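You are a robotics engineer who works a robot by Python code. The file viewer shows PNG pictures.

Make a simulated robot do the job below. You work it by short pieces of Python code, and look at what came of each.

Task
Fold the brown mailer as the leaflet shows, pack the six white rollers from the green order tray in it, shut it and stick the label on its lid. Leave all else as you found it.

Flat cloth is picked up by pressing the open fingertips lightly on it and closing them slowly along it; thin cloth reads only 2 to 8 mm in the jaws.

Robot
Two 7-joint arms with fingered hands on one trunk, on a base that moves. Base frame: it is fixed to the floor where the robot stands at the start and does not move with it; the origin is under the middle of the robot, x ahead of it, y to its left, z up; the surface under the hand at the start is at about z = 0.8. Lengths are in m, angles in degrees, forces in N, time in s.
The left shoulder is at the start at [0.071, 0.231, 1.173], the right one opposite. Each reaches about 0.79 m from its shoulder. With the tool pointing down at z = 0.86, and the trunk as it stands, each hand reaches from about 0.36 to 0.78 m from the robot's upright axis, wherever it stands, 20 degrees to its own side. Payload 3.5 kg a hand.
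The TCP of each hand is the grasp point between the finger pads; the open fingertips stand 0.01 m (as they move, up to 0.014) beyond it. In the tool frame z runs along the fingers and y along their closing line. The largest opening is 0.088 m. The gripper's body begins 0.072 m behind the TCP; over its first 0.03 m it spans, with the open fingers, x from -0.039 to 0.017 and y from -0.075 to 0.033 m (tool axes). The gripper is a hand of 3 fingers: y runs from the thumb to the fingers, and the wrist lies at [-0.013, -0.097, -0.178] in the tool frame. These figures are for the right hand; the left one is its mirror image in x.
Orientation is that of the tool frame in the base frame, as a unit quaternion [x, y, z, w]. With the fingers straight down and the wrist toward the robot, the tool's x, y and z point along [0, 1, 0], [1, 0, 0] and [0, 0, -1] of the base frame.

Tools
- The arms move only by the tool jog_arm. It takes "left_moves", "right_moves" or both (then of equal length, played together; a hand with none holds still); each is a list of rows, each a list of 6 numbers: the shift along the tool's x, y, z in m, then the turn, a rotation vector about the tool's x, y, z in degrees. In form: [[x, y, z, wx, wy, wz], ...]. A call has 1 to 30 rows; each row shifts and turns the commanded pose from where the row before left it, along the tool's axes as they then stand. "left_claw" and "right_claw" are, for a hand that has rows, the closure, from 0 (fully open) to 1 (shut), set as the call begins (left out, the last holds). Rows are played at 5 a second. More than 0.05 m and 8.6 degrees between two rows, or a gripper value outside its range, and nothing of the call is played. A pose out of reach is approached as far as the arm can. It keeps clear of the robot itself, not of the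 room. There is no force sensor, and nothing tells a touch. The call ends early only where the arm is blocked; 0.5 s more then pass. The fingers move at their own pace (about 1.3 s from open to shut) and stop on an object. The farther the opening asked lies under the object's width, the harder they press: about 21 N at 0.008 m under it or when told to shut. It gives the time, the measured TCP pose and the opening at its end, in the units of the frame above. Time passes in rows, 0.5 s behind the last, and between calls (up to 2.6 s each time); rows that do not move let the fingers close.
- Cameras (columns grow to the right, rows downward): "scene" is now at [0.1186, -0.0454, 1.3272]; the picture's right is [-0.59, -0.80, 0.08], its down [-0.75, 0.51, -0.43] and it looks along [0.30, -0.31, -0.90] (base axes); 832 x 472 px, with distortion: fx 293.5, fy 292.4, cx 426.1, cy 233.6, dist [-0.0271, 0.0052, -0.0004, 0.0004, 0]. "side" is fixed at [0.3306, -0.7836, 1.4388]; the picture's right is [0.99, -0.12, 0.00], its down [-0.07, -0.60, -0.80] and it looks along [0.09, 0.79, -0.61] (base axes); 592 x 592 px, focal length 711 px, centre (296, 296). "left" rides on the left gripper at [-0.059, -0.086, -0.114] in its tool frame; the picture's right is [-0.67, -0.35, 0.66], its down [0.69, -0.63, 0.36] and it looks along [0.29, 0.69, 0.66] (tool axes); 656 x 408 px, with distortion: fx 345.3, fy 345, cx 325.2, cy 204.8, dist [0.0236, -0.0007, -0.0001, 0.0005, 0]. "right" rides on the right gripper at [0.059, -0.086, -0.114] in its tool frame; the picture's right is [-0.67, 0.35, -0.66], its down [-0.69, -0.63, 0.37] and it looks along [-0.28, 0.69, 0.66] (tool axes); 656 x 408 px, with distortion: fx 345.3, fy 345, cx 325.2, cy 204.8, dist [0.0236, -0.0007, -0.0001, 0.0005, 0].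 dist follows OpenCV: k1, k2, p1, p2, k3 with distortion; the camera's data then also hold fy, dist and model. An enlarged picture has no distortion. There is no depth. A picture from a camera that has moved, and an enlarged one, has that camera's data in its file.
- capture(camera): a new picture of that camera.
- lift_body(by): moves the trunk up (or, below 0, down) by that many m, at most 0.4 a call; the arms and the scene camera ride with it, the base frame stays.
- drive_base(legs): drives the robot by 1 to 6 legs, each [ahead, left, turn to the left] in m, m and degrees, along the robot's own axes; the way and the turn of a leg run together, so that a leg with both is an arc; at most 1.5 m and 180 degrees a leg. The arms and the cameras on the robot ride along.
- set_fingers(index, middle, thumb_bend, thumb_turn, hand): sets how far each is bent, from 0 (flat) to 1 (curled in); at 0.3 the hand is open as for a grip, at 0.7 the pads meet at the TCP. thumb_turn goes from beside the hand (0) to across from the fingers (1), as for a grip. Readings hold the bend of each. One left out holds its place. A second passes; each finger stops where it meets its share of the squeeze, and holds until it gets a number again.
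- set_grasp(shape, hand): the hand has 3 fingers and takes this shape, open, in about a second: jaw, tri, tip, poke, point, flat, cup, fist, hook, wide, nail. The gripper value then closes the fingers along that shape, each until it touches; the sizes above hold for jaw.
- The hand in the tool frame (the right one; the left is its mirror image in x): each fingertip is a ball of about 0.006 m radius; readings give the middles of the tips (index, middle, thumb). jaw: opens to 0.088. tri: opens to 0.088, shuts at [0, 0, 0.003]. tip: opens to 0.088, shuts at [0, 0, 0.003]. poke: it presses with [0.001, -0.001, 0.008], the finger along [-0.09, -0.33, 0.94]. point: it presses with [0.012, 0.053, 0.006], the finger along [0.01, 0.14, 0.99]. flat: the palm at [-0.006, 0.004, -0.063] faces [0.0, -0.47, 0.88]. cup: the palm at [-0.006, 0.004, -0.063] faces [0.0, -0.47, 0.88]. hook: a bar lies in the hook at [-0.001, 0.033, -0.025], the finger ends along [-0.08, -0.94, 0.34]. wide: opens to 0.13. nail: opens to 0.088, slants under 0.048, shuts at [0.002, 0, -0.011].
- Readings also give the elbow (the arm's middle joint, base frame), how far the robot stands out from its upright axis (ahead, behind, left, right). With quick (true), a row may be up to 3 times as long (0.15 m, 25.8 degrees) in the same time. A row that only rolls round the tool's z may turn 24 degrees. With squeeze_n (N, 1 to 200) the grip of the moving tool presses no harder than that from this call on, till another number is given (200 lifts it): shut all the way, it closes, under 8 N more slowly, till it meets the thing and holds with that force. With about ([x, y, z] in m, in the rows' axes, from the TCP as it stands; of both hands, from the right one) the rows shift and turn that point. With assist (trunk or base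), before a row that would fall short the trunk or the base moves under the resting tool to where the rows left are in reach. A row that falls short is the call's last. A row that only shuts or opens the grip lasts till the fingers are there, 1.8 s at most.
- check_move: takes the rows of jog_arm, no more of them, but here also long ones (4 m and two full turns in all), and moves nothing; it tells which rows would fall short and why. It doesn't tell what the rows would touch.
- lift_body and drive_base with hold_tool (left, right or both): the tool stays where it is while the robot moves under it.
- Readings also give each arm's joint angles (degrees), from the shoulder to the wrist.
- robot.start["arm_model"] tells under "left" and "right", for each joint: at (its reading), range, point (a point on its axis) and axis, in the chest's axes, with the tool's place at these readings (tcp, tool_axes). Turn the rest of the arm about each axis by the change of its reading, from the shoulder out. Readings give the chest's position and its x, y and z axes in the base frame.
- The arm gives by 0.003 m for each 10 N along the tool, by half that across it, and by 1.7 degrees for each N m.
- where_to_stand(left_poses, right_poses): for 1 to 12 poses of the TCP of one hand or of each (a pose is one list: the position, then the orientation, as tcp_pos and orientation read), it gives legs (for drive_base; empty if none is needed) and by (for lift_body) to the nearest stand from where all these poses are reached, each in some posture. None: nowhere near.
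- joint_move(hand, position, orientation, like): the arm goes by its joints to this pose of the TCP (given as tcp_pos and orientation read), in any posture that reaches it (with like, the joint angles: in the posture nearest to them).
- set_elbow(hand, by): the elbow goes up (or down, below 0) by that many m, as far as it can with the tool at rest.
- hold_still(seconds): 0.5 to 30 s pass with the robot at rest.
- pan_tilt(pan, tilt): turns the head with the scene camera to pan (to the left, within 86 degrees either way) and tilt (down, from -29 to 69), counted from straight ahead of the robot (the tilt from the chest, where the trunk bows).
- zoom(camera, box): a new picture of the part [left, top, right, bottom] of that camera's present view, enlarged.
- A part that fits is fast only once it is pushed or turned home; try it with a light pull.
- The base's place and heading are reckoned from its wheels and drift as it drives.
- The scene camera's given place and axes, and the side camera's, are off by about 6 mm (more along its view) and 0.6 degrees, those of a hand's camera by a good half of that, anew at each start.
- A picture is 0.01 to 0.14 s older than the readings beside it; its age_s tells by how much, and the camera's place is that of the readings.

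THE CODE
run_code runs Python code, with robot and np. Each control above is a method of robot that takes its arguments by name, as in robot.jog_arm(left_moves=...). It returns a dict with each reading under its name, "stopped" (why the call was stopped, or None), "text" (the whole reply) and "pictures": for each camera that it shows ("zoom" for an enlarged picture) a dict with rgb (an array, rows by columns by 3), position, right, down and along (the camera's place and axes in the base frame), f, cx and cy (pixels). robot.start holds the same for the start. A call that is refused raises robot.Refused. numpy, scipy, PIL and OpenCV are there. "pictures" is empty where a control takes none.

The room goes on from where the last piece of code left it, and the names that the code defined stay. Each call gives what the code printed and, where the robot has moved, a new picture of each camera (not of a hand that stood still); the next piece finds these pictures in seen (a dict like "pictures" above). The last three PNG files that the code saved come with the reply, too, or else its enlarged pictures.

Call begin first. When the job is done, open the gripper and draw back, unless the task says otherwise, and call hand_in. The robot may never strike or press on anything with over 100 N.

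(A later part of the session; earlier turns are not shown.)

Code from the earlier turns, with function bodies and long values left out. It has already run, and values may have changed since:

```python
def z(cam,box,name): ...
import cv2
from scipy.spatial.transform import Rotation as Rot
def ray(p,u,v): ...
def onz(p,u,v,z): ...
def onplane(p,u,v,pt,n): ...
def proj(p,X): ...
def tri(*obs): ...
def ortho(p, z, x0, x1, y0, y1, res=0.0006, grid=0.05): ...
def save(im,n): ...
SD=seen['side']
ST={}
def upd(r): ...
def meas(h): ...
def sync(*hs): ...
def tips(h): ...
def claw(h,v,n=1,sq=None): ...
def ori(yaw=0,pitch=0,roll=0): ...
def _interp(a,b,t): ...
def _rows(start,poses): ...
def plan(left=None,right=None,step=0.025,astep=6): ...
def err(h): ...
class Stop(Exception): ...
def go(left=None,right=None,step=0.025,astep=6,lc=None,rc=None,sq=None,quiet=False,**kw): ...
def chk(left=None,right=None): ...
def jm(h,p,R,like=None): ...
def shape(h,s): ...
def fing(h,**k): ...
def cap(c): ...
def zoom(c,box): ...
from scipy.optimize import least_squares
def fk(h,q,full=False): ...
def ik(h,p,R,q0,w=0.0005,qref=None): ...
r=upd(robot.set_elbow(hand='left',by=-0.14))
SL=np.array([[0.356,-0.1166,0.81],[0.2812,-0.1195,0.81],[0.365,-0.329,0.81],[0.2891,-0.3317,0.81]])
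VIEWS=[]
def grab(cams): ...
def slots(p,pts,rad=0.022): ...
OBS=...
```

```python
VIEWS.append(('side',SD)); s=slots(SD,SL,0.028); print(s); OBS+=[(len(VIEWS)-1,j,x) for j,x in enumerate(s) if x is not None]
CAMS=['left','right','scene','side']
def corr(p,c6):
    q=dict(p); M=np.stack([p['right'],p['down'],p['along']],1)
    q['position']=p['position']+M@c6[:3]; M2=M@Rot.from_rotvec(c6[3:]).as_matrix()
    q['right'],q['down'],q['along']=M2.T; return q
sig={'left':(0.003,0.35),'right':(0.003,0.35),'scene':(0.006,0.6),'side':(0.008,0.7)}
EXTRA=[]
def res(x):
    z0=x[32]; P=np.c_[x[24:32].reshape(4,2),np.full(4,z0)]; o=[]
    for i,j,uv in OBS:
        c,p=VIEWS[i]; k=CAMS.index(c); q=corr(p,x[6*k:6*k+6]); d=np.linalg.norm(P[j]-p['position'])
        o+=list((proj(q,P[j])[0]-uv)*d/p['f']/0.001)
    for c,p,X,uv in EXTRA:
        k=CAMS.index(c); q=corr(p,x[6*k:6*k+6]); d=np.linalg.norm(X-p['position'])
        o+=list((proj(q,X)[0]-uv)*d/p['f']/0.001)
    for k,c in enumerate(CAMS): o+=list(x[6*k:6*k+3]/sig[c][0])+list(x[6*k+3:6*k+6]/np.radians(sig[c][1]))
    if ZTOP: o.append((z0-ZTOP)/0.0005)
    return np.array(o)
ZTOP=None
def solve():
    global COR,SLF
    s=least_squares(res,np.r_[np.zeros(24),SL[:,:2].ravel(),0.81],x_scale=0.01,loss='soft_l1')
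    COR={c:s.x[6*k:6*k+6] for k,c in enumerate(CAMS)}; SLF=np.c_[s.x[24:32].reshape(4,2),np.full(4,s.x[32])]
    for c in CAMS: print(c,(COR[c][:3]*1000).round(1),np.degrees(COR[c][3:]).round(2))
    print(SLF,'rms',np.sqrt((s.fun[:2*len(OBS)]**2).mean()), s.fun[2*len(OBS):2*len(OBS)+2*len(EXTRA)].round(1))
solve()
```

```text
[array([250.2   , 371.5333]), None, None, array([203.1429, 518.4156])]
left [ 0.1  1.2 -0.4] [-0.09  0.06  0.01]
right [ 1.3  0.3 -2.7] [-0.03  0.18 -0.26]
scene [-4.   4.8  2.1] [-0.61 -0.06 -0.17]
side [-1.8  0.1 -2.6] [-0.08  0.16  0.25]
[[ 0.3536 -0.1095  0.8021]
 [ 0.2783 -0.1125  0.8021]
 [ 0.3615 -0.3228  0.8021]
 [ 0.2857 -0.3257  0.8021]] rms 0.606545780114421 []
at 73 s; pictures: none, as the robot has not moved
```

```python
def fix(c,p): return corr(p,COR[c])
def cap(c): return fix(c,robot.capture(camera=c)['pictures'][c])
def zoom(c,box): return fix(c,robot.zoom(camera=c,box=[float(b) for b in box])['pictures']['zoom'])
shape('left','poke'); shape('right','poke')
go(left=([0.33,0.09,0.83],ori(-30,0)),right=([0.33,-0.54,0.83],ori(30,0)))
for zc in np.arange(0.816,0.8035,-0.0015):
    go(left=([0.33,0.09,zc],ori(-30,0)),right=([0.33,-0.54,zc],ori(30,0)),quiet=True)
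    print(round(zc,4),[(ST[h+'_tcp_pos'][2],ST[h+'_fingertips'][0],round(tips(h)[0][2],4)) for h in('left','right')])
```

```text
left at [0.3309 0.0905 0.83  ] err mm [0.9 0.5 0. ] deg [-0.1 -0.2 -0.1]
right at [ 0.3302 -0.5401  0.832 ] err mm [ 0.2 -0.1  2. ] deg [-0.2 -0.  -0.1]
0.816 [(0.8151, [-0.0012, 0.0014, 0.0027], np.float64(0.8124)), (0.818, [0.0021, 0.0001, 0.0033], np.float64(0.8147))]
0.8145 [(0.8151, [-0.0012, 0.0014, 0.0027], np.float64(0.8124)), (0.8151, [0.0021, 0.0001, 0.0033], np.float64(0.8118))]
0.813 [(0.8128, [-0.0012, 0.0014, 0.0027], np.float64(0.8101)), (0.8126, [0.0021, 0.0001, 0.0033], np.float64(0.8093))]
0.8115 [(0.8112, [-0.0012, 0.0014, 0.0027], np.float64(0.8085)), (0.8123, [0.0021, 0.0001, 0.0033], np.float64(0.809))]
0.81 [(0.8109, [-0.0012, 0.0014, 0.0027], np.float64(0.8082)), (0.8092, [0.0021, 0.0001, 0.0033], np.float64(0.8059))]
0.8085 [(0.8082, [-0.0012, 0.0014, 0.0027], np.float64(0.8055)), (0.8103, [0.0021, 0.0001, 0.0033], np.float64(0.807))]
0.807 [(0.808, [-0.0012, 0.0014, 0.0027], np.float64(0.8053)), (0.81, [0.0021, 0.0001, 0.0033], np.float64(0.8067))]
0.8055 [(0.8078, [-0.002, 0.0002, 0.0031], np.float64(0.8047)), (0.8098, [0.0024, 0.0, 0.0026], np.float64(0.8072))]
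0.804 [(0.8077, [-0.002, 0.0002, 0.0031], np.float64(0.8046)), (0.8099, [0.0024, 0.0, 0.0026], np.float64(0.8073))]
at 84 s; pictures: scene, right, left, side
```

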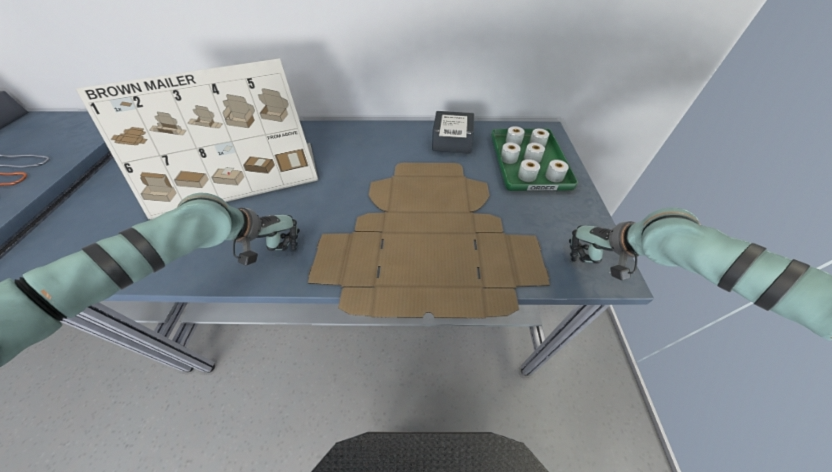

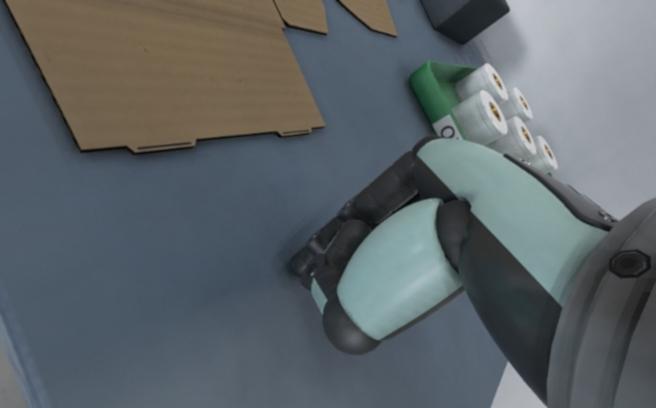

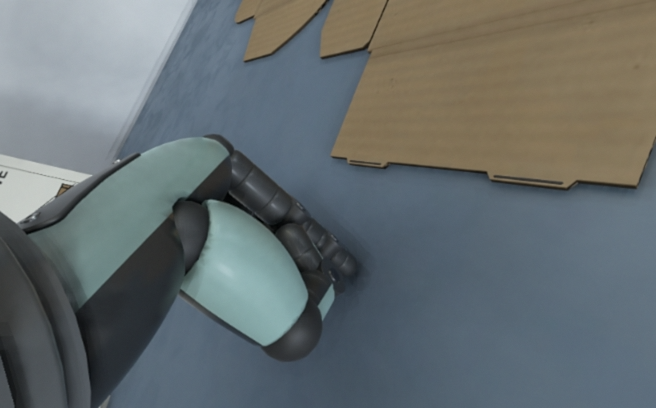

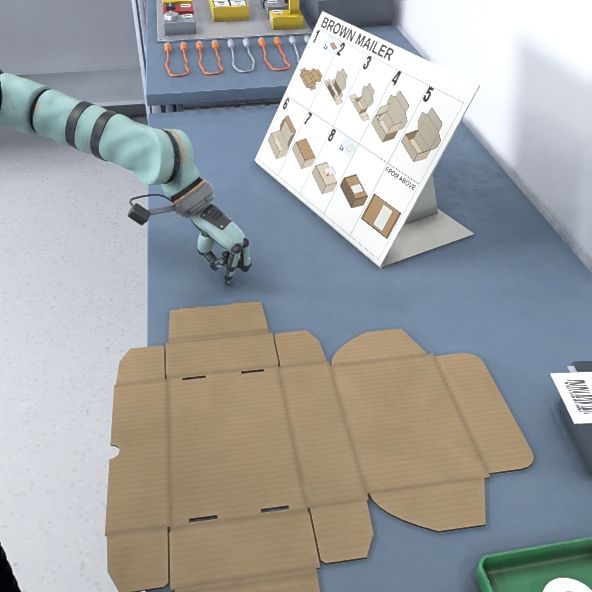

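```python
go(left=([0.33,0.09,0.811],ori(-30,0)),right=([0.33,-0.54,0.811],ori(30,0)))
LASTP={}
def zat(c,X,half,p=None):
    # zoom round a 3D point; half in m
    p=p or cap(c); uv=proj(p,X)[0]; d=(np.array(X)-p['position'])@p['along']; H,W=p['rgb'].shape[:2]
    hh=max(half*p['f']/d,H/12); hw=hh*W/H
    hh=min(hh,H/2);hw=min(hw,W/2)
    u=np.clip(uv[0],hw,W-hw); v=np.clip(uv[1],hh,H-hh)
    return zoom(c,[u-hw,v-hh,u+hw,v+hh])
def mark(p,pts,r=0.006,col=(255,0,0),im=None):
    im=p['rgb'].copy() if im is None else im
    for X in np.atleast_2d(pts):
        uv=proj(p,X)[0]; d=(X-p['position'])@p['along']
        if d>0 and abs(uv).max()<5000: cv2.circle(im,(int(uv[0]*8),int(uv[1]*8)),int(r*p['f']/d*8),col,1,cv2.LINE_AA,3)
    return im
p1=zat('side',tips('left')[0],0.04); save(mark(p1,tips('left')),'a.png')
p2=zoom('left',[320,100,656,309]); save(mark(p2,tips('left')),'b.png')
p3=zoom('right',[60,100,396,309]); save(mark(p3,tips('right')),'c.png')
```

```text
left at [0.3299 0.0893 0.8105] err mm [-0.1 -0.7 -0.5] deg [ 0.1 -0.1 -0.1]
right at [ 0.3312 -0.5408  0.8115] err mm [ 1.2 -0.8  0.5] deg [-0.2 -0.  -0.1]
at 85 s; pictures: scene, side, a.png, b.png, c.png
```

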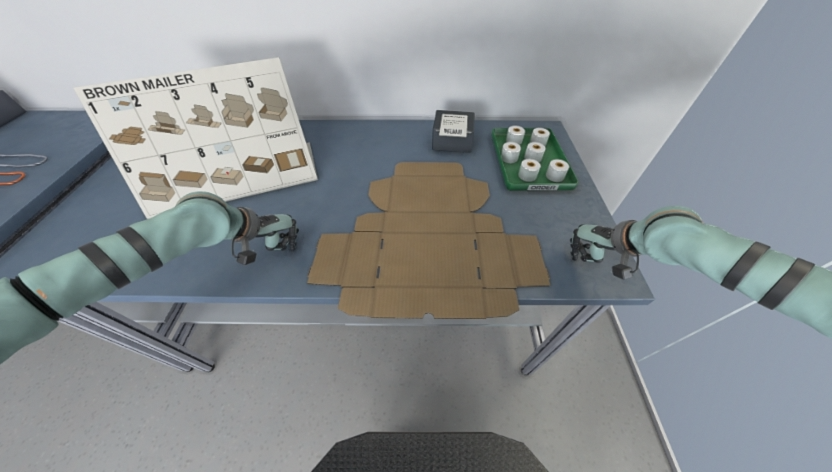

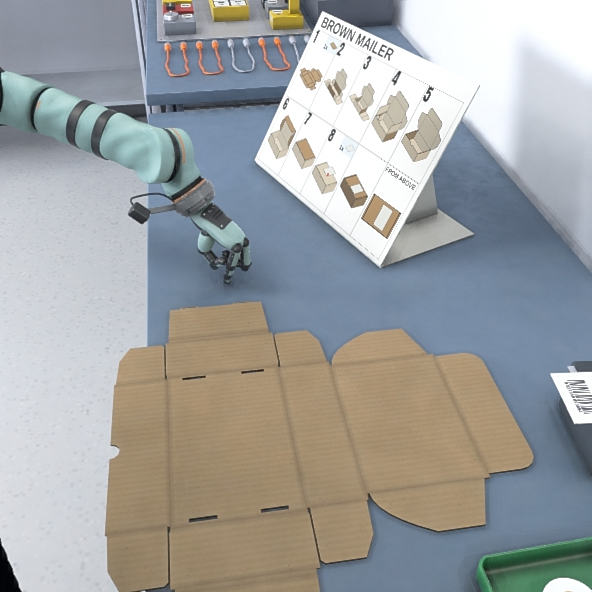

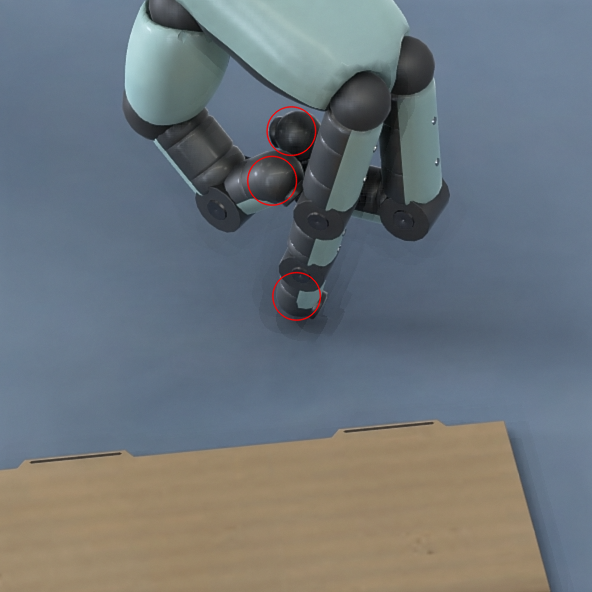

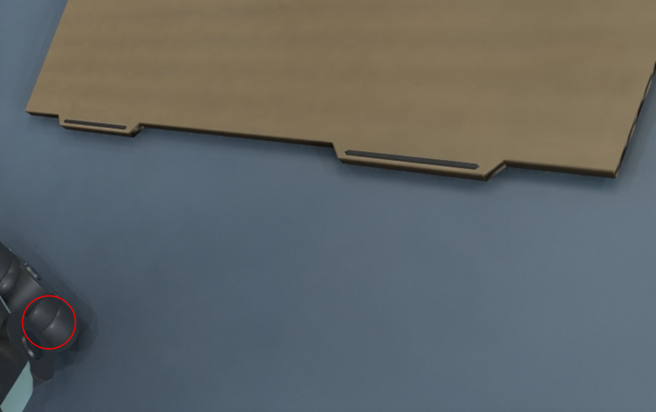

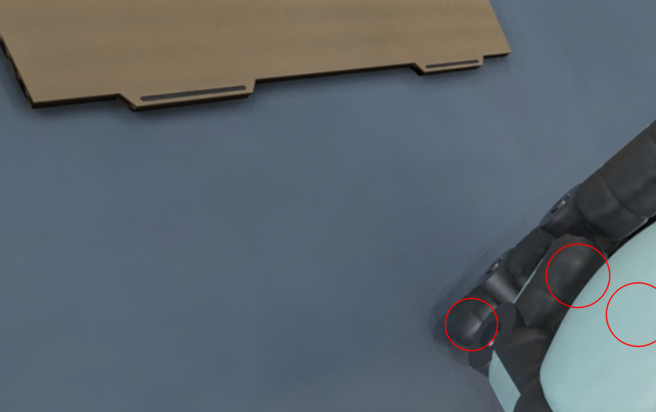

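```python
print(tri((p2,27,110),(p1,504,421)), tri((p2,357,152),(p1,120,453)),tri((p2,477,166),(p1,31,462)),tri((p2,347,152),(p1,120,453)))
go(left=([0.30,0.12,0.9],ori(-30,0)),right=([0.28,-0.58,0.9],ori(30,0)))
A1=zoom('scene',[300,150,560,325])
im=ortho(A1,0.8025,0.17,0.69,-0.50,0.06,res=0.0005,grid=0.05); save(im,'a.png')
C1=zoom('side',[280,300,560,580]); save(C1['rgb'],'b.png')
A2=zoom('scene',[350,155,510,245]); save(A2['rgb'],'c.png')
```

```text
(array([0.3762, 0.0361, 0.8014]), [0.0012, 0.0012]) (array([0.2824, 0.0348, 0.8019]), [0.0017, 0.0017]) (array([0.2619, 0.0342, 0.8023]), [0.0007, 0.0007]) (array([0.2831, 0.035 , 0.8021]), [0.0008, 0.0008])
left at [0.3004 0.1209 0.8995] err mm [ 0.4  0.9 -0.5] deg [ 0.1 -0.1 -0.1]
right at [ 0.2802 -0.5822  0.9016] err mm [ 0.2 -2.2  1.6] deg [-0.2 -0.  -0.1]
at 87 s; pictures: scene, right, left, side, a.png, b.png, c.png
```

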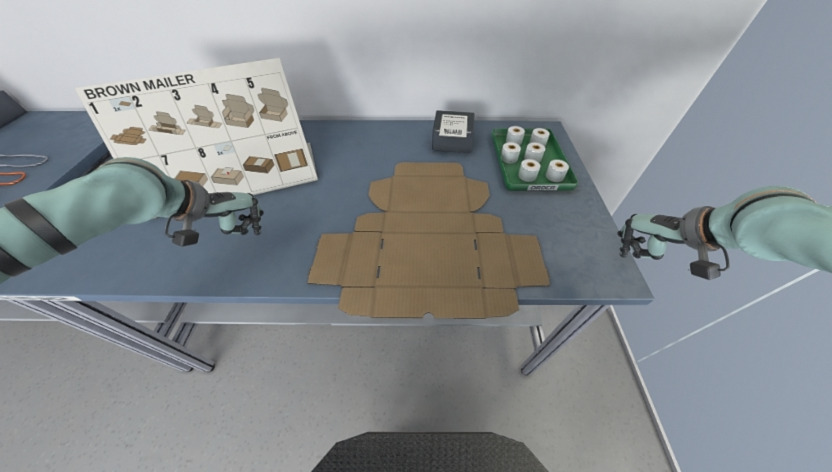

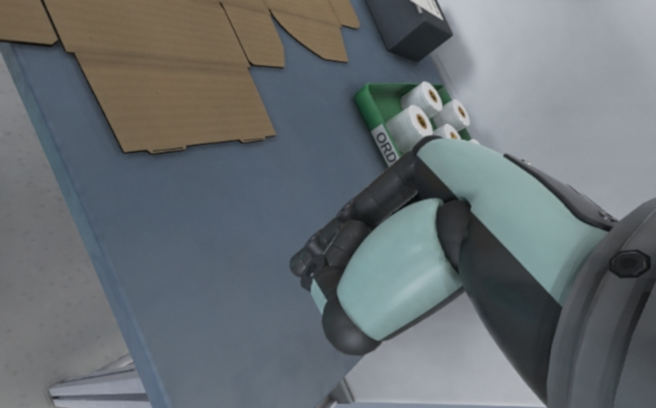

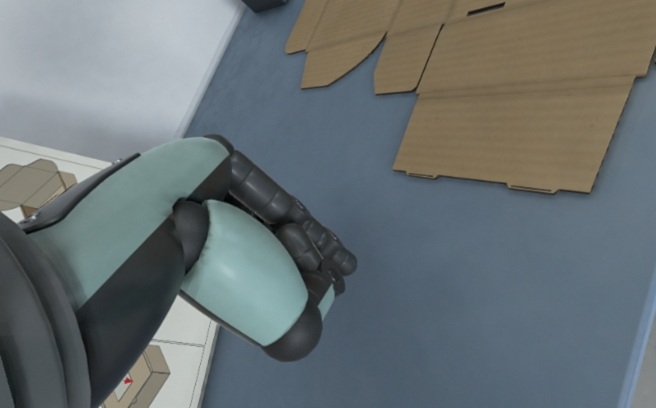

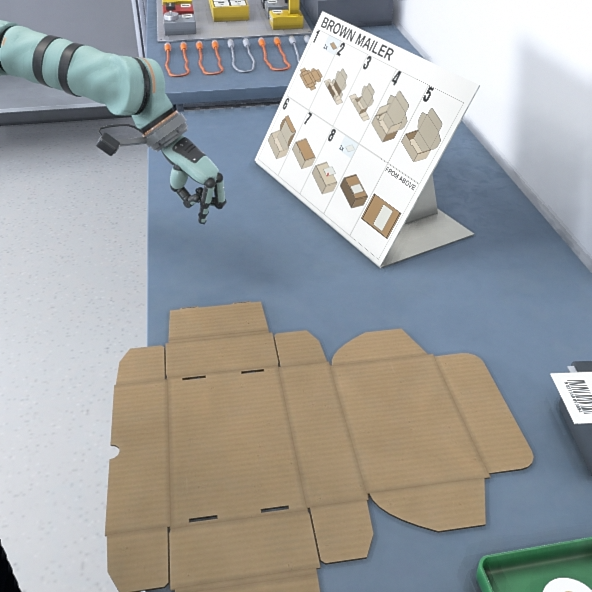

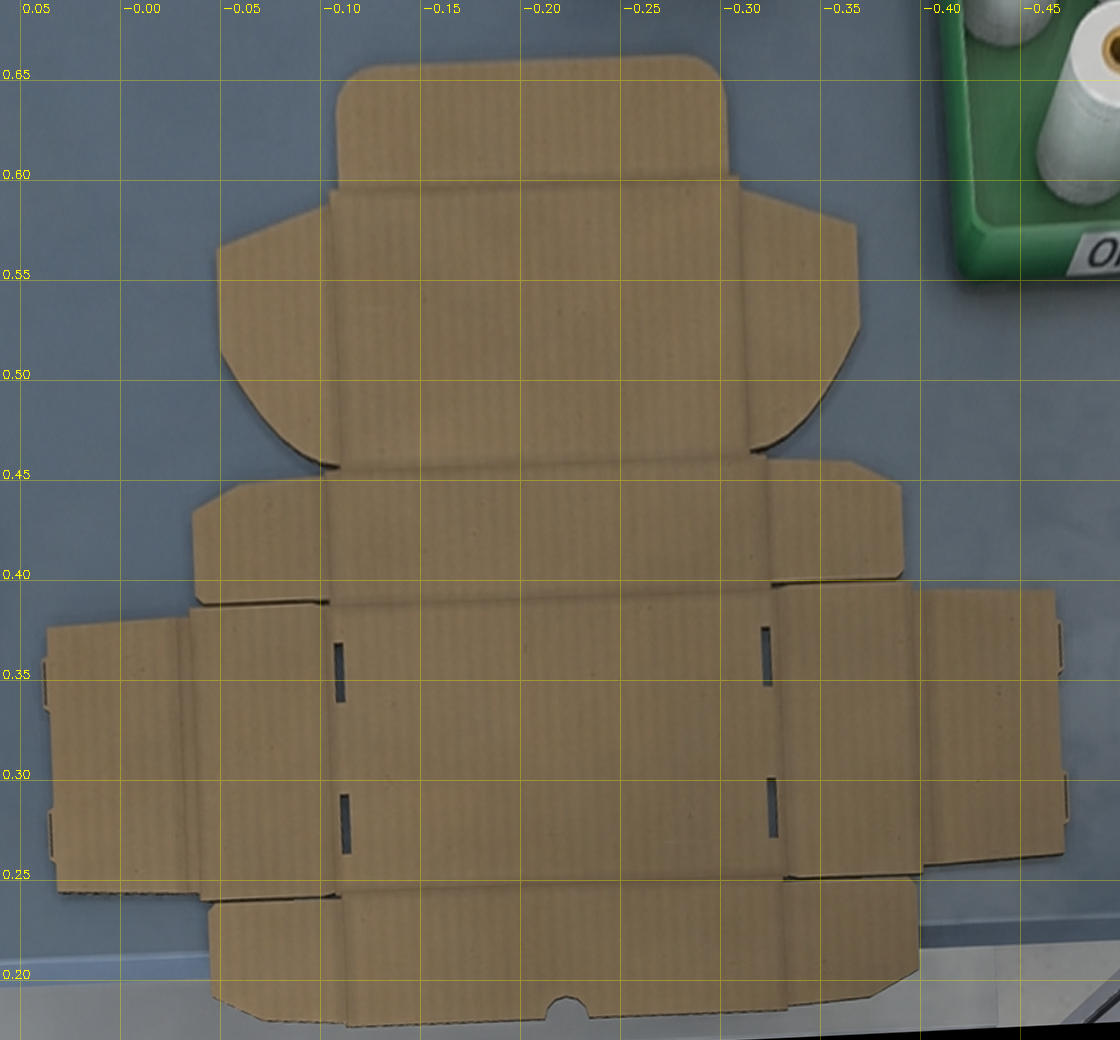

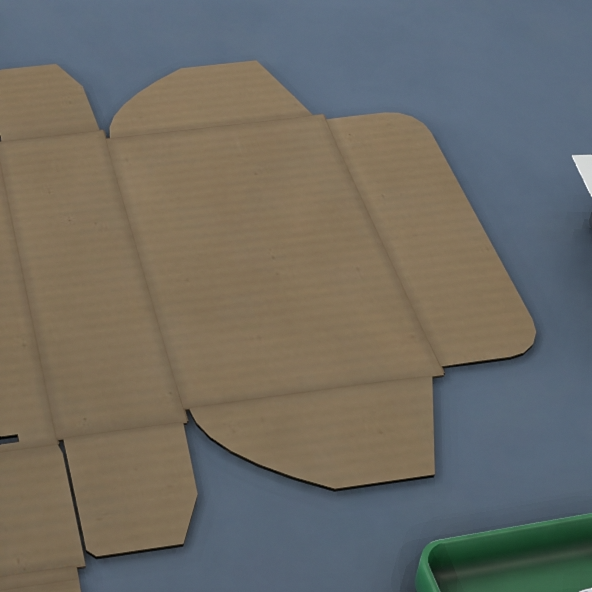

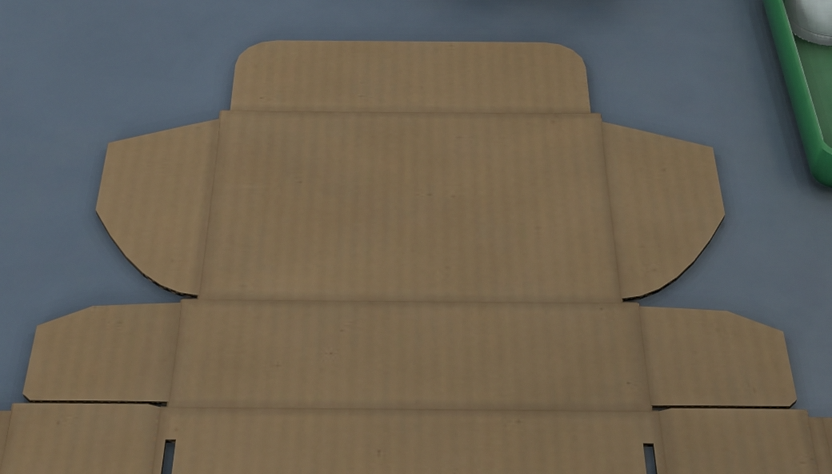

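```python
BOX=dict(o=np.array([0.319,-0.2177,0.800]),yaw=2.07)
def B(u,v,z): return BOX['o']+Rot.from_euler('z',BOX['yaw'],degrees=True).apply([u,v,z])
def Binv(X): return Rot.from_euler('z',-BOX['yaw'],degrees=True).apply(np.array(X)-BOX['o'])
def O(yaw=0,pitch=0,roll=0): return ori(yaw+BOX['yaw'],pitch,roll)
def tp(X,R,loc): return (np.array(X)-R.apply(loc),R)
def loc(h,i): return np.array(ST[h+'_fingertips'][i],float)
def btips(h): return (Binv(tips(h))*1000).round(1).tolist()
shape('left','jaw'); shape('right','flat')
print(ST['left_fingertips'],ST['right_fingertips'])
go(left=(B(0,0.04,0.10),O(-90,0)))
RM=loc('right',1); RF=O(35,10)
def arcF(a,r=0.055,v=-0.05,off=0.007):
    a=np.radians(a); return B(-0.072-r*np.cos(a)-off*np.sin(a),v,0.002+r*np.sin(a)-off*np.cos(a)-0.001)
path=[tp(B(-0.17,-0.08,0.05),RF,RM),tp(B(-0.16,-0.05,-0.015),RF,RM)]+[tp(arcF(a),RF,RM) for a in (-8,30,60,90,130)]
print(chk(right=path))
print(ST['left_joint angles'],ST['left_elbow'])
```

```text
[[-0.0048, 0.05, 0.0022], [0.0089, 0.0496, 0.0033], [0.0004, -0.0504, 0.0013]] [[0.0095, 0.0783, -0.0172], [-0.0088, 0.0861, -0.0138], [0.0372, 0.0455, -0.0395]]
left at [ 0.3186 -0.177   0.9005] err mm [1.  0.7 0.5] deg [ 0.3 -0.1 -0.2]
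right hand would fall short: row 1, 2 (row 1: joint 4 at its end (1 is at the shoulder); short by 0.112 m and 4.0 degrees; another posture of the arm reaches the last pose; with assist the robot looks for a place from which the rows are in reach)
right fingertips at the last pose, as now bent (base frame): [[0.261, -0.26, 0.85], [0.279, -0.269, 0.848], [0.217, -0.262, 0.864]]
[69.2, 39.5, -53.3, 85.4, 115.7, -79.4, -17.7] [0.1253, 0.1239, 1.0587]
at 92 s; pictures: scene, left, side
```

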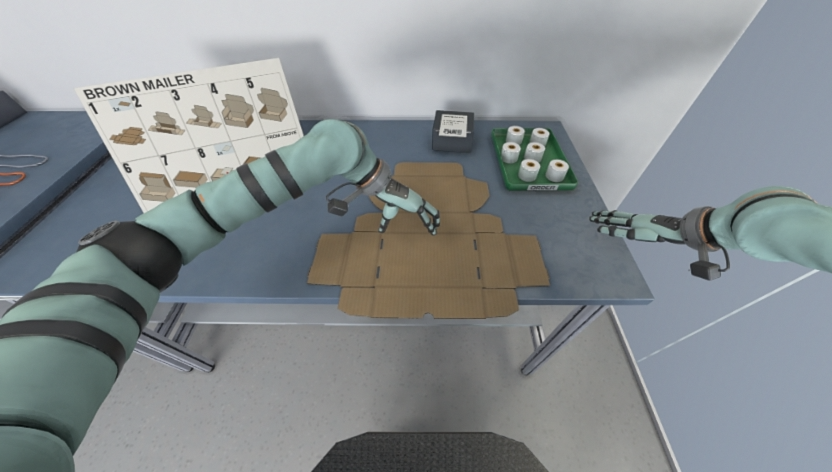

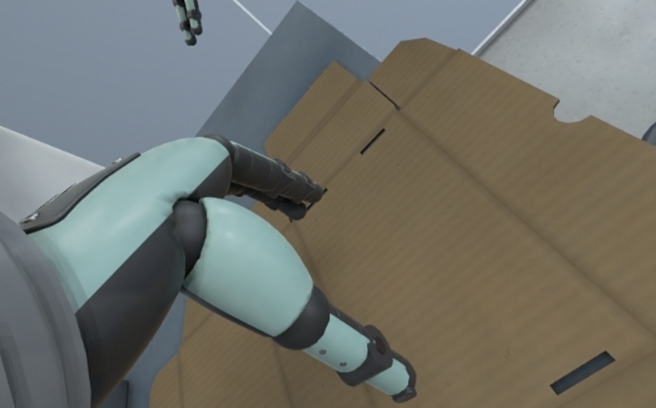

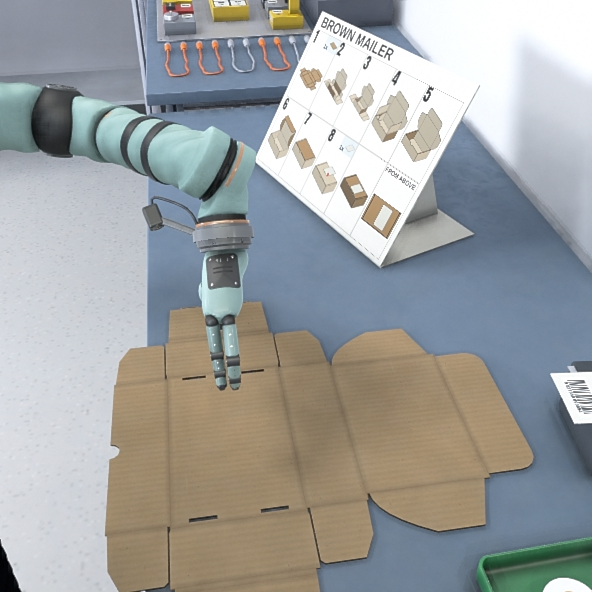

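```python
for yaw,pit in [(55,10),(55,0),(70,0),(70,10)]:
    RF=O(yaw,pit)
    path=[tp(B(-0.16,-0.08,0.05),RF,RM),tp(B(-0.16,-0.06,-0.015),RF,RM)]+[tp(arcF(a,v=-0.06),RF,RM) for a in (-8,30,60,90,130)]
    print(yaw,pit,chk(right=path).split('\n')[0])
```

```text
55 10 every row is in reach
55 0 every row is in reach
70 0 every row is in reach
70 10 every row is in reach
at 92 s; pictures: scene, side
```

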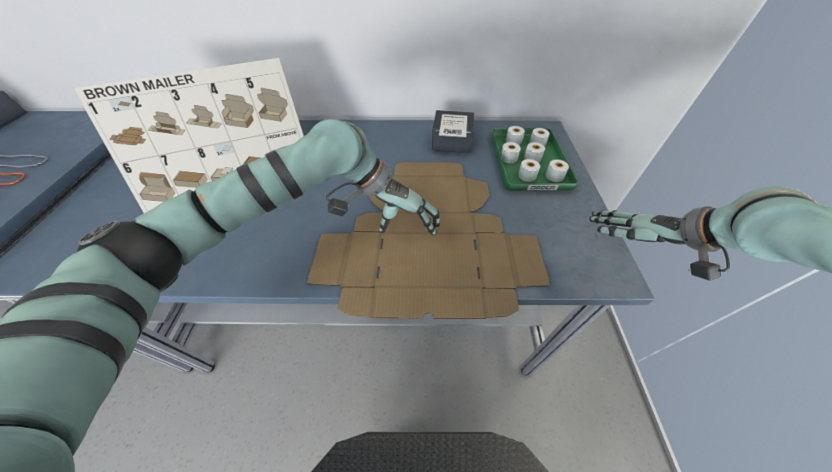

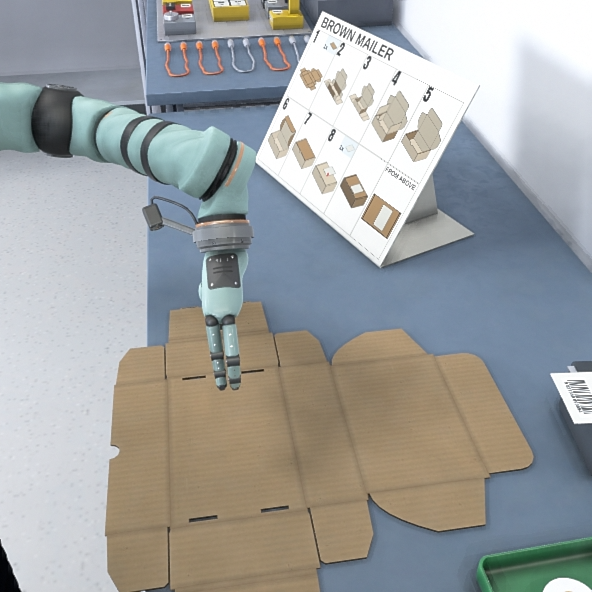

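```python
go(left=(B(0.005,0.04,0.016),O(-90,0)))
go(left=(B(0.005,0.04,0.007),O(-90,0)),step=0.004); print(btips('left'))
RF=O(55,10)
go(right=[tp(B(-0.16,-0.06,0.05),RF,RM),tp(B(-0.16,-0.04,-0.012),RF,RM)],step=0.03)
go(right=[tp(arcF(a,v=-0.04),RF,RM) for a in (-6,0,10,20,30,40,50,60,70,80,90)],step=0.008)
print(btips('right'),btips('left'),err('left'))
```

```text
left at [ 0.325  -0.1793  0.8177] err mm [ 2.4 -1.8  1.7] deg [ 0.2 -0.1 -0.1]
left at [ 0.324  -0.18    0.8124] err mm [ 1.4 -2.5  5.4] deg [-0.5 -0.2 -0. ]
[[1.6, -12.5, 10.6], [15.3, -12.1, 9.5], [6.8, 87.9, 10.7]]
right at [ 0.1071 -0.3299  0.7588] err mm [ 0.6 -0.3  2.2] deg [-0.1  0.1 -0.1]
right at [ 0.1875 -0.3272  0.8256] err mm [ 0.1 -0.5  1. ] deg [-0.2  0.3  0.7]
[[-99.2, -36.1, 59.4], [-81.0, -38.8, 56.3], [-140.2, -52.6, 73.1]] [[2.6, -12.4, 11.4], [14.6, -11.7, 10.8], [7.1, 88.2, 10.9]] (array([ 0.0022, -0.0023,  0.0059]), array([-0.7936, -0.4727,  0.2215]))
at 104 s; pictures: scene, right, left, side
```

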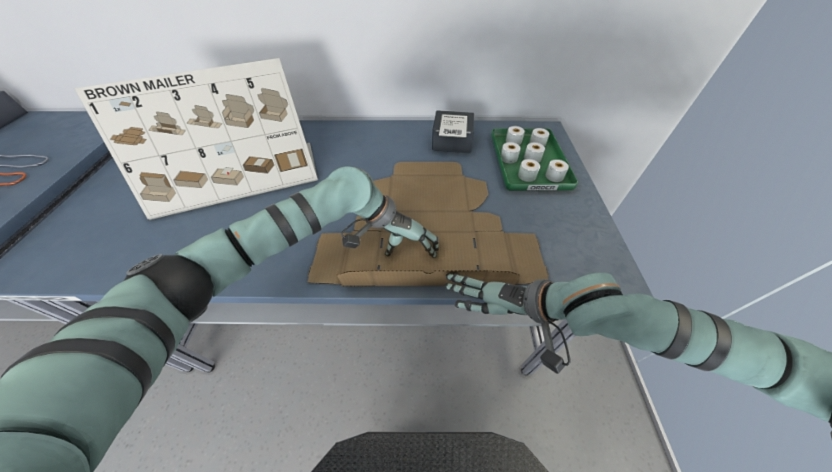

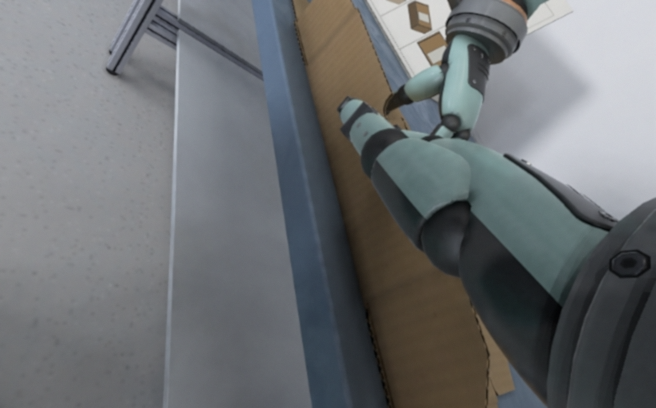

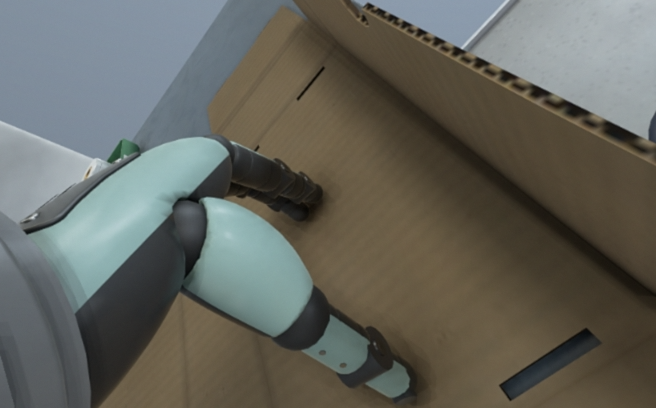

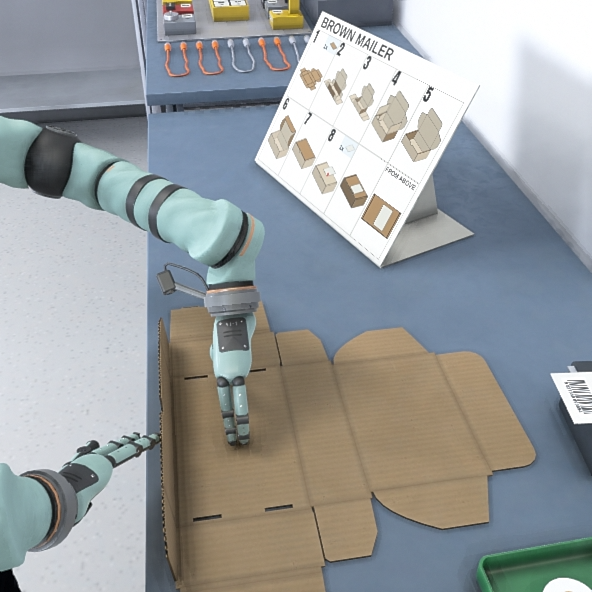

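```python
ANG=dict(F=0,Bk=0,FL=0,FR=0,BL=0,BR=0,L=0,L1=0,L2=0,R=0,R1=0,R2=0,lid=0,T=0,DL=0,DR=0)
DIM=dict(hu=0.072,hv=0.1125,H=0.067,ev=0.110,so=0.068,st=0.008,si=0.064,lid=0.139,lv=0.1025)
def _T(t=(0,0,0),ax='x',a=0):
    M=np.eye(4); M[:3,:3]=Rot.from_euler(ax,a,degrees=True).as_matrix(); M[:3,3]=t; return M
def frames(A=None,box=None):
    A={**ANG,**(A or {})}; box=box or BOX; D=DIM
    F={'base':_T(box['o']+[0,0,0.001],'z',box['yaw'])}
    # each panel frame: x = away from hinge, y = along the hinge, z = inner face normal
    def ch(par,t,yaw,a): return F[par]@_T(t,'z',yaw)@_T(ax='y',a=-a)
    F['F']=ch('base',(-D['hu'],0,0),180,A['F']); F['Bk']=ch('base',(D['hu'],0,0),0,A['Bk'])
    F['FL']=ch('F',(0,-D['ev'],0),-90,A['FL']); F['FR']=ch('F',(0,D['ev'],0),90,A['FR'])
    F['BL']=ch('Bk',(0,D['ev'],0),90,A['BL']); F['BR']=ch('Bk',(0,-D['ev'],0),-90,A['BR'])
    for s,k in((1,'L'),(-1,'R')):
        F[k]=ch('base',(0,s*D['hv'],0),90*s,A[k]); F[k+'1']=ch(k,(D['so'],0,0),0,A[k+'1']); F[k+'2']=ch(k+'1',(D['st'],0,0),0,A[k+'2'])
    F['lid']=ch('Bk',(D['H']+0.001,0,0),0,A['lid']); F['T']=ch('lid',(D['lid'],0,0),0,A['T'])
    F['DL']=ch('lid',(0,D['lv'],0),90,A['DL']); F['DR']=ch('lid',(0,-D['lv'],0),-90,A['DR'])
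    return F
def _ear(s): return [(0,s*0.003),(0.062,s*0.003),(0.066,s*0.007),(0.066,s*0.049),(0.042,s*0.063),(0,s*0.065)]
def _dust(s): return [(0,s*0.002),(0.015,s*0.006),(0.033,s*0.023),(0.058,s*0.063),(0.058,s*0.113),(0,s*0.133)]
def _rect(l,w): return [(0,-w),(l,-w),(l,w),(0,w)]
POLY={'base':[(-.072,-.1125),(.072,-.1125),(.072,.1125),(-.072,.1125)],'F':_rect(0.0665,0.110),'Bk':_rect(0.068,0.110),'FL':_ear(1),'FR':_ear(-1),'BL':_ear(-1),'BR':_ear(1),
'L':_rect(0.068,0.073),'R':_rect(0.068,0.073),'L1':_rect(0.008,0.069),'R1':_rect(0.008,0.069),'L2':_rect(0.064,0.066),'R2':_rect(0.064,0.066),'lid':_rect(0.139,0.1025),
'T':[(0,-.0975),(.045,-.0975),(.057,-.092),(.062,-.08),(.062,.08),(.057,.092),(.045,.0975),(0,.0975)],'DL':_dust(-1),'DR':_dust(1)}
def PP(k,x,y,z=0,A=None,box=None): return (frames(A,box)[k]@[x,y,z,1])[:3]
def wire(p,A=None,im=None,only=None,col=(255,255,0)):
    F=frames(A); im=p['rgb'].copy() if im is None else im
    def seg(a,b):
        X=np.linspace(a,b,8); d=(X-p['position'])@p['along']; X=X[d>0.03]
        if len(X)<2: return
        uv=proj(p,X)
        if abs(uv).max()<4000: cv2.polylines(im,[(uv*8).astype(np.int32)],False,col,1,cv2.LINE_AA,3)
    for k,pl in POLY.items():
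        if only and k not in only: continue
        X=[(F[k]@[x,y,0,1])[:3] for x,y in pl]
        for a,b in zip(X,X[1:]+X[:1]): seg(a,b)
    for u in(-.0372,.0385):
        for v in(-.1067,.1067): seg((F['base']@[u-.015,v,0.001,1])[:3],(F['base']@[u+.015,v,0.001,1])[:3])
    return im
def slotpts(): return np.array([PP('base',u,v,0.001) for v in(.1067,-.1067) for u in(.0385,-.0372)])
def fit(obs,keys=(),box=True):
    # obs: (picture,u,v,panel,x,y)
    def un(x):
        b=dict(o=BOX['o']+[x[0],x[1],0],yaw=BOX['yaw']+x[2]*100) if box else BOX
        return b,{k:ANG[k]+x[3+i]*100 for i,k in enumerate(keys)}
    def f(x):
        b,A=un(x); F=frames(A,b); o=[]
        for p,u,v,k,a,c in obs:
            X=(F[k]@[a,c,0.001 if k=='base' else 0,1])[:3]; o+=list((proj(p,X)[0]-[u,v])*np.linalg.norm(X-p['position'])/p['f']*1000)
        return np.r_[o,x*0.01]
    s=least_squares(f,np.zeros(3+len(keys))); b,A=un(s.x); BOX.update(b); ANG.update(A)
    print('box',BOX['o'],round(BOX['yaw'],2),{k:round(v,1) for k,v in A.items()},'res mm',s.fun[:2*len(obs)].round(1))
def refit(ps):
    obs=[]; L=[(u,v) for v in(.1067,-.1067) for u in(.0385,-.0372)]
    for p in ps:
        for j,x in enumerate(slots(p,slotpts(),0.026)):
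            if x is not None: obs.append((p,x[0],x[1],'base',*L[j]))
    fit(obs)
save(wire(A1),'c.png')
go(right=[tp(arcF(a,v=-0.04),RF,RM) for a in (80,70,60,50,40,30,20)],step=0.012)
C=zoom('side',[100,300,400,600]); A=zoom('scene',[340,205,530,312])
refit([C,A])
save(wire(C,dict(F=60)),'a.png'); save(wire(A,dict(F=60)),'b.png')
```

```text
right at [ 0.1406 -0.3282  0.7827] err mm [0.2 0.2 0.9] deg [0.1 0.2 0. ]
Traceback (most recent call last):
  File "code26", line 61, in <module>
    C=zoom('side',[100,300,400,600]); A=zoom('scene',[340,205,530,312])
  File "code20", line 4, in zoom
    def zoom(c,box): return fix(c,robot.zoom(camera=c,box=[float(b) for b in box])['pictures']['zoom'])
                                  ~~~~~~~~~~^^^^^^^^^^^^^^^^^^^^^^^^^^^^^^^^^^^^^^
Refused: 600.0 is not a number from 0 to 592
at 106 s; pictures: scene, right, left, side, c.png
```

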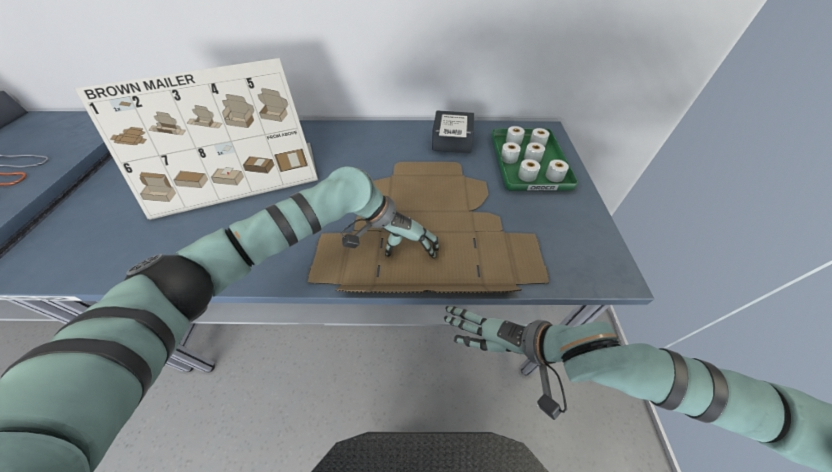

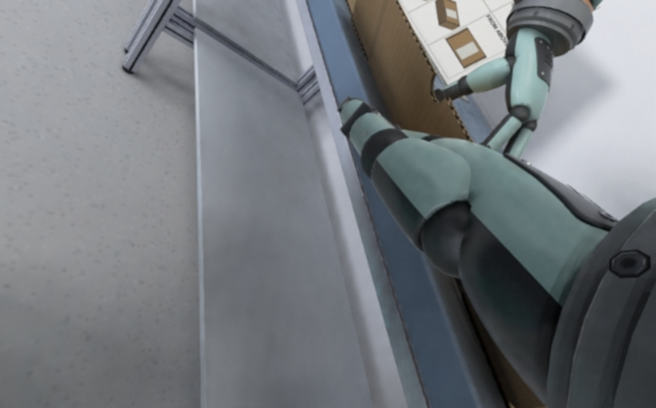

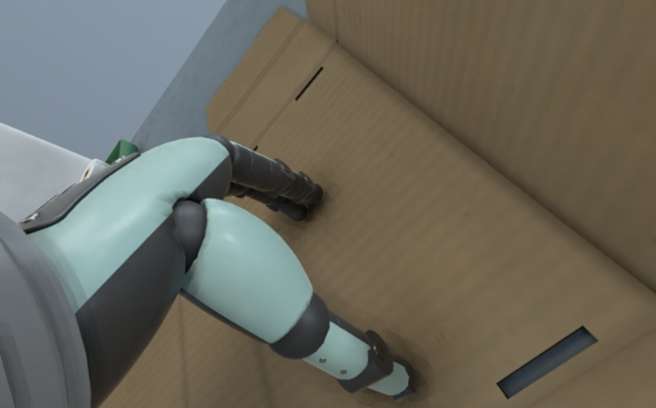

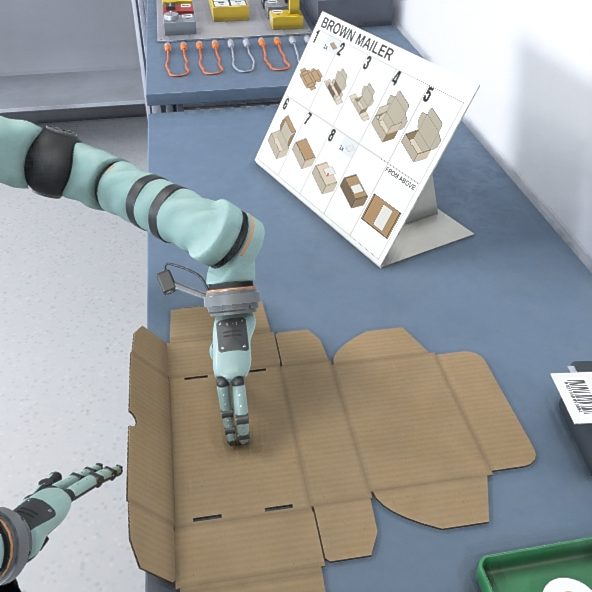

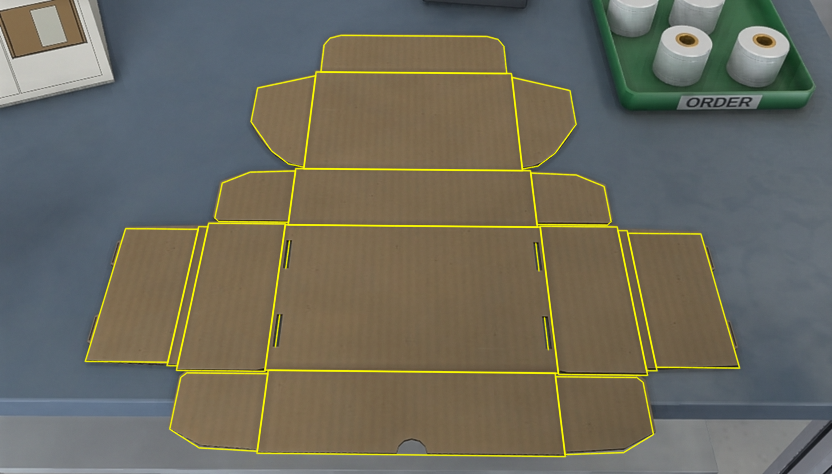

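```python
def views(): return zoom('side',[100,292,400,592]), zoom('scene',[340,205,530,312])
C,A=views()
refit([C,A,cap('left')])
save(wire(C,dict(F=60)),'a.png'); save(wire(A,dict(F=60)),'b.png')
```

```text
box [ 0.3225 -0.2174  0.8   ] 2.61 {} res mm [-0.   0.5 -0.1 -0.2  0.2 -0.1  0.2 -0.   0.  -0.  -0.1  0.1 -0.2  0.1]
at 106 s; pictures: a.png, b.png
```

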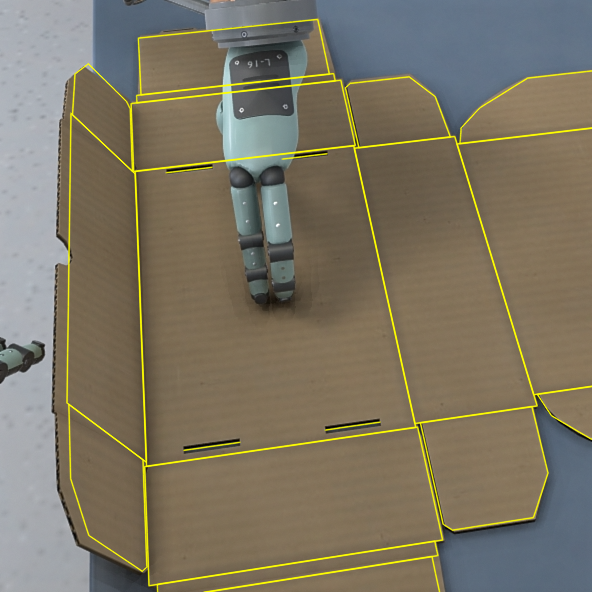

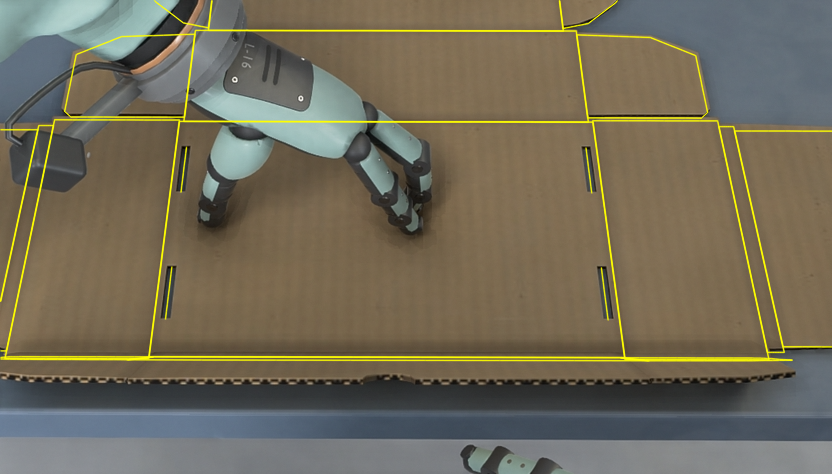

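```python
fit([(A,600,381,'F',0.0665,0.085),(C,55,330,'F',0.0665,0.055)],['F'],box=False)
RM=loc('right',1)
go(right=[tp(arcF(a,v=-0.04),RF,RM) for a in (30,45,60,70,80,90,100,108,115)],step=0.008)
print(btips('right'),btips('left'))
C1,A1=views()
go(right=[tp(arcF(a,v=-0.04),RF,RM) for a in (105,90,80,70,60)],step=0.012)
C,A=views(); refit([C,A,cap('left')])
save(np.hstack([wire(C1,dict(F=115)),wire(C,dict(F=83))]),'a.png'); save(np.vstack([wire(A1,dict(F=115)),wire(A,dict(F=83))]),'b.png')
```

```text
box [ 0.3225 -0.2174  0.8   ] 2.61 {'F': np.float64(51.9)} res mm [-4.6  0.8 -0.4 -2.2]
right at [ 0.2176 -0.3254  0.8236] err mm [1.4 0.9 1.2] deg [-0.1  0.1  0.5]
[[-72.9, -35.1, 57.7], [-51.0, -37.5, 63.3], [-114.2, -51.2, 71.2]] [[-0.5, -11.7, 8.8], [14.6, -12.5, 7.1], [4.3, 88.7, 9.4]]
right at [ 0.1669 -0.3287  0.8144] err mm [ 1.1 -0.1  0.6] deg [ 0.  -0.1  0. ]
box [ 0.3248 -0.218   0.8   ] 3.39 {} res mm [-0.   0.4 -0.1 -0.3  0.2 -0.2  0.2 -0.1  0.1 -0.  -0.   0.2 -0.1  0.1]
at 111 s; pictures: scene, right, side, a.png, b.png
```

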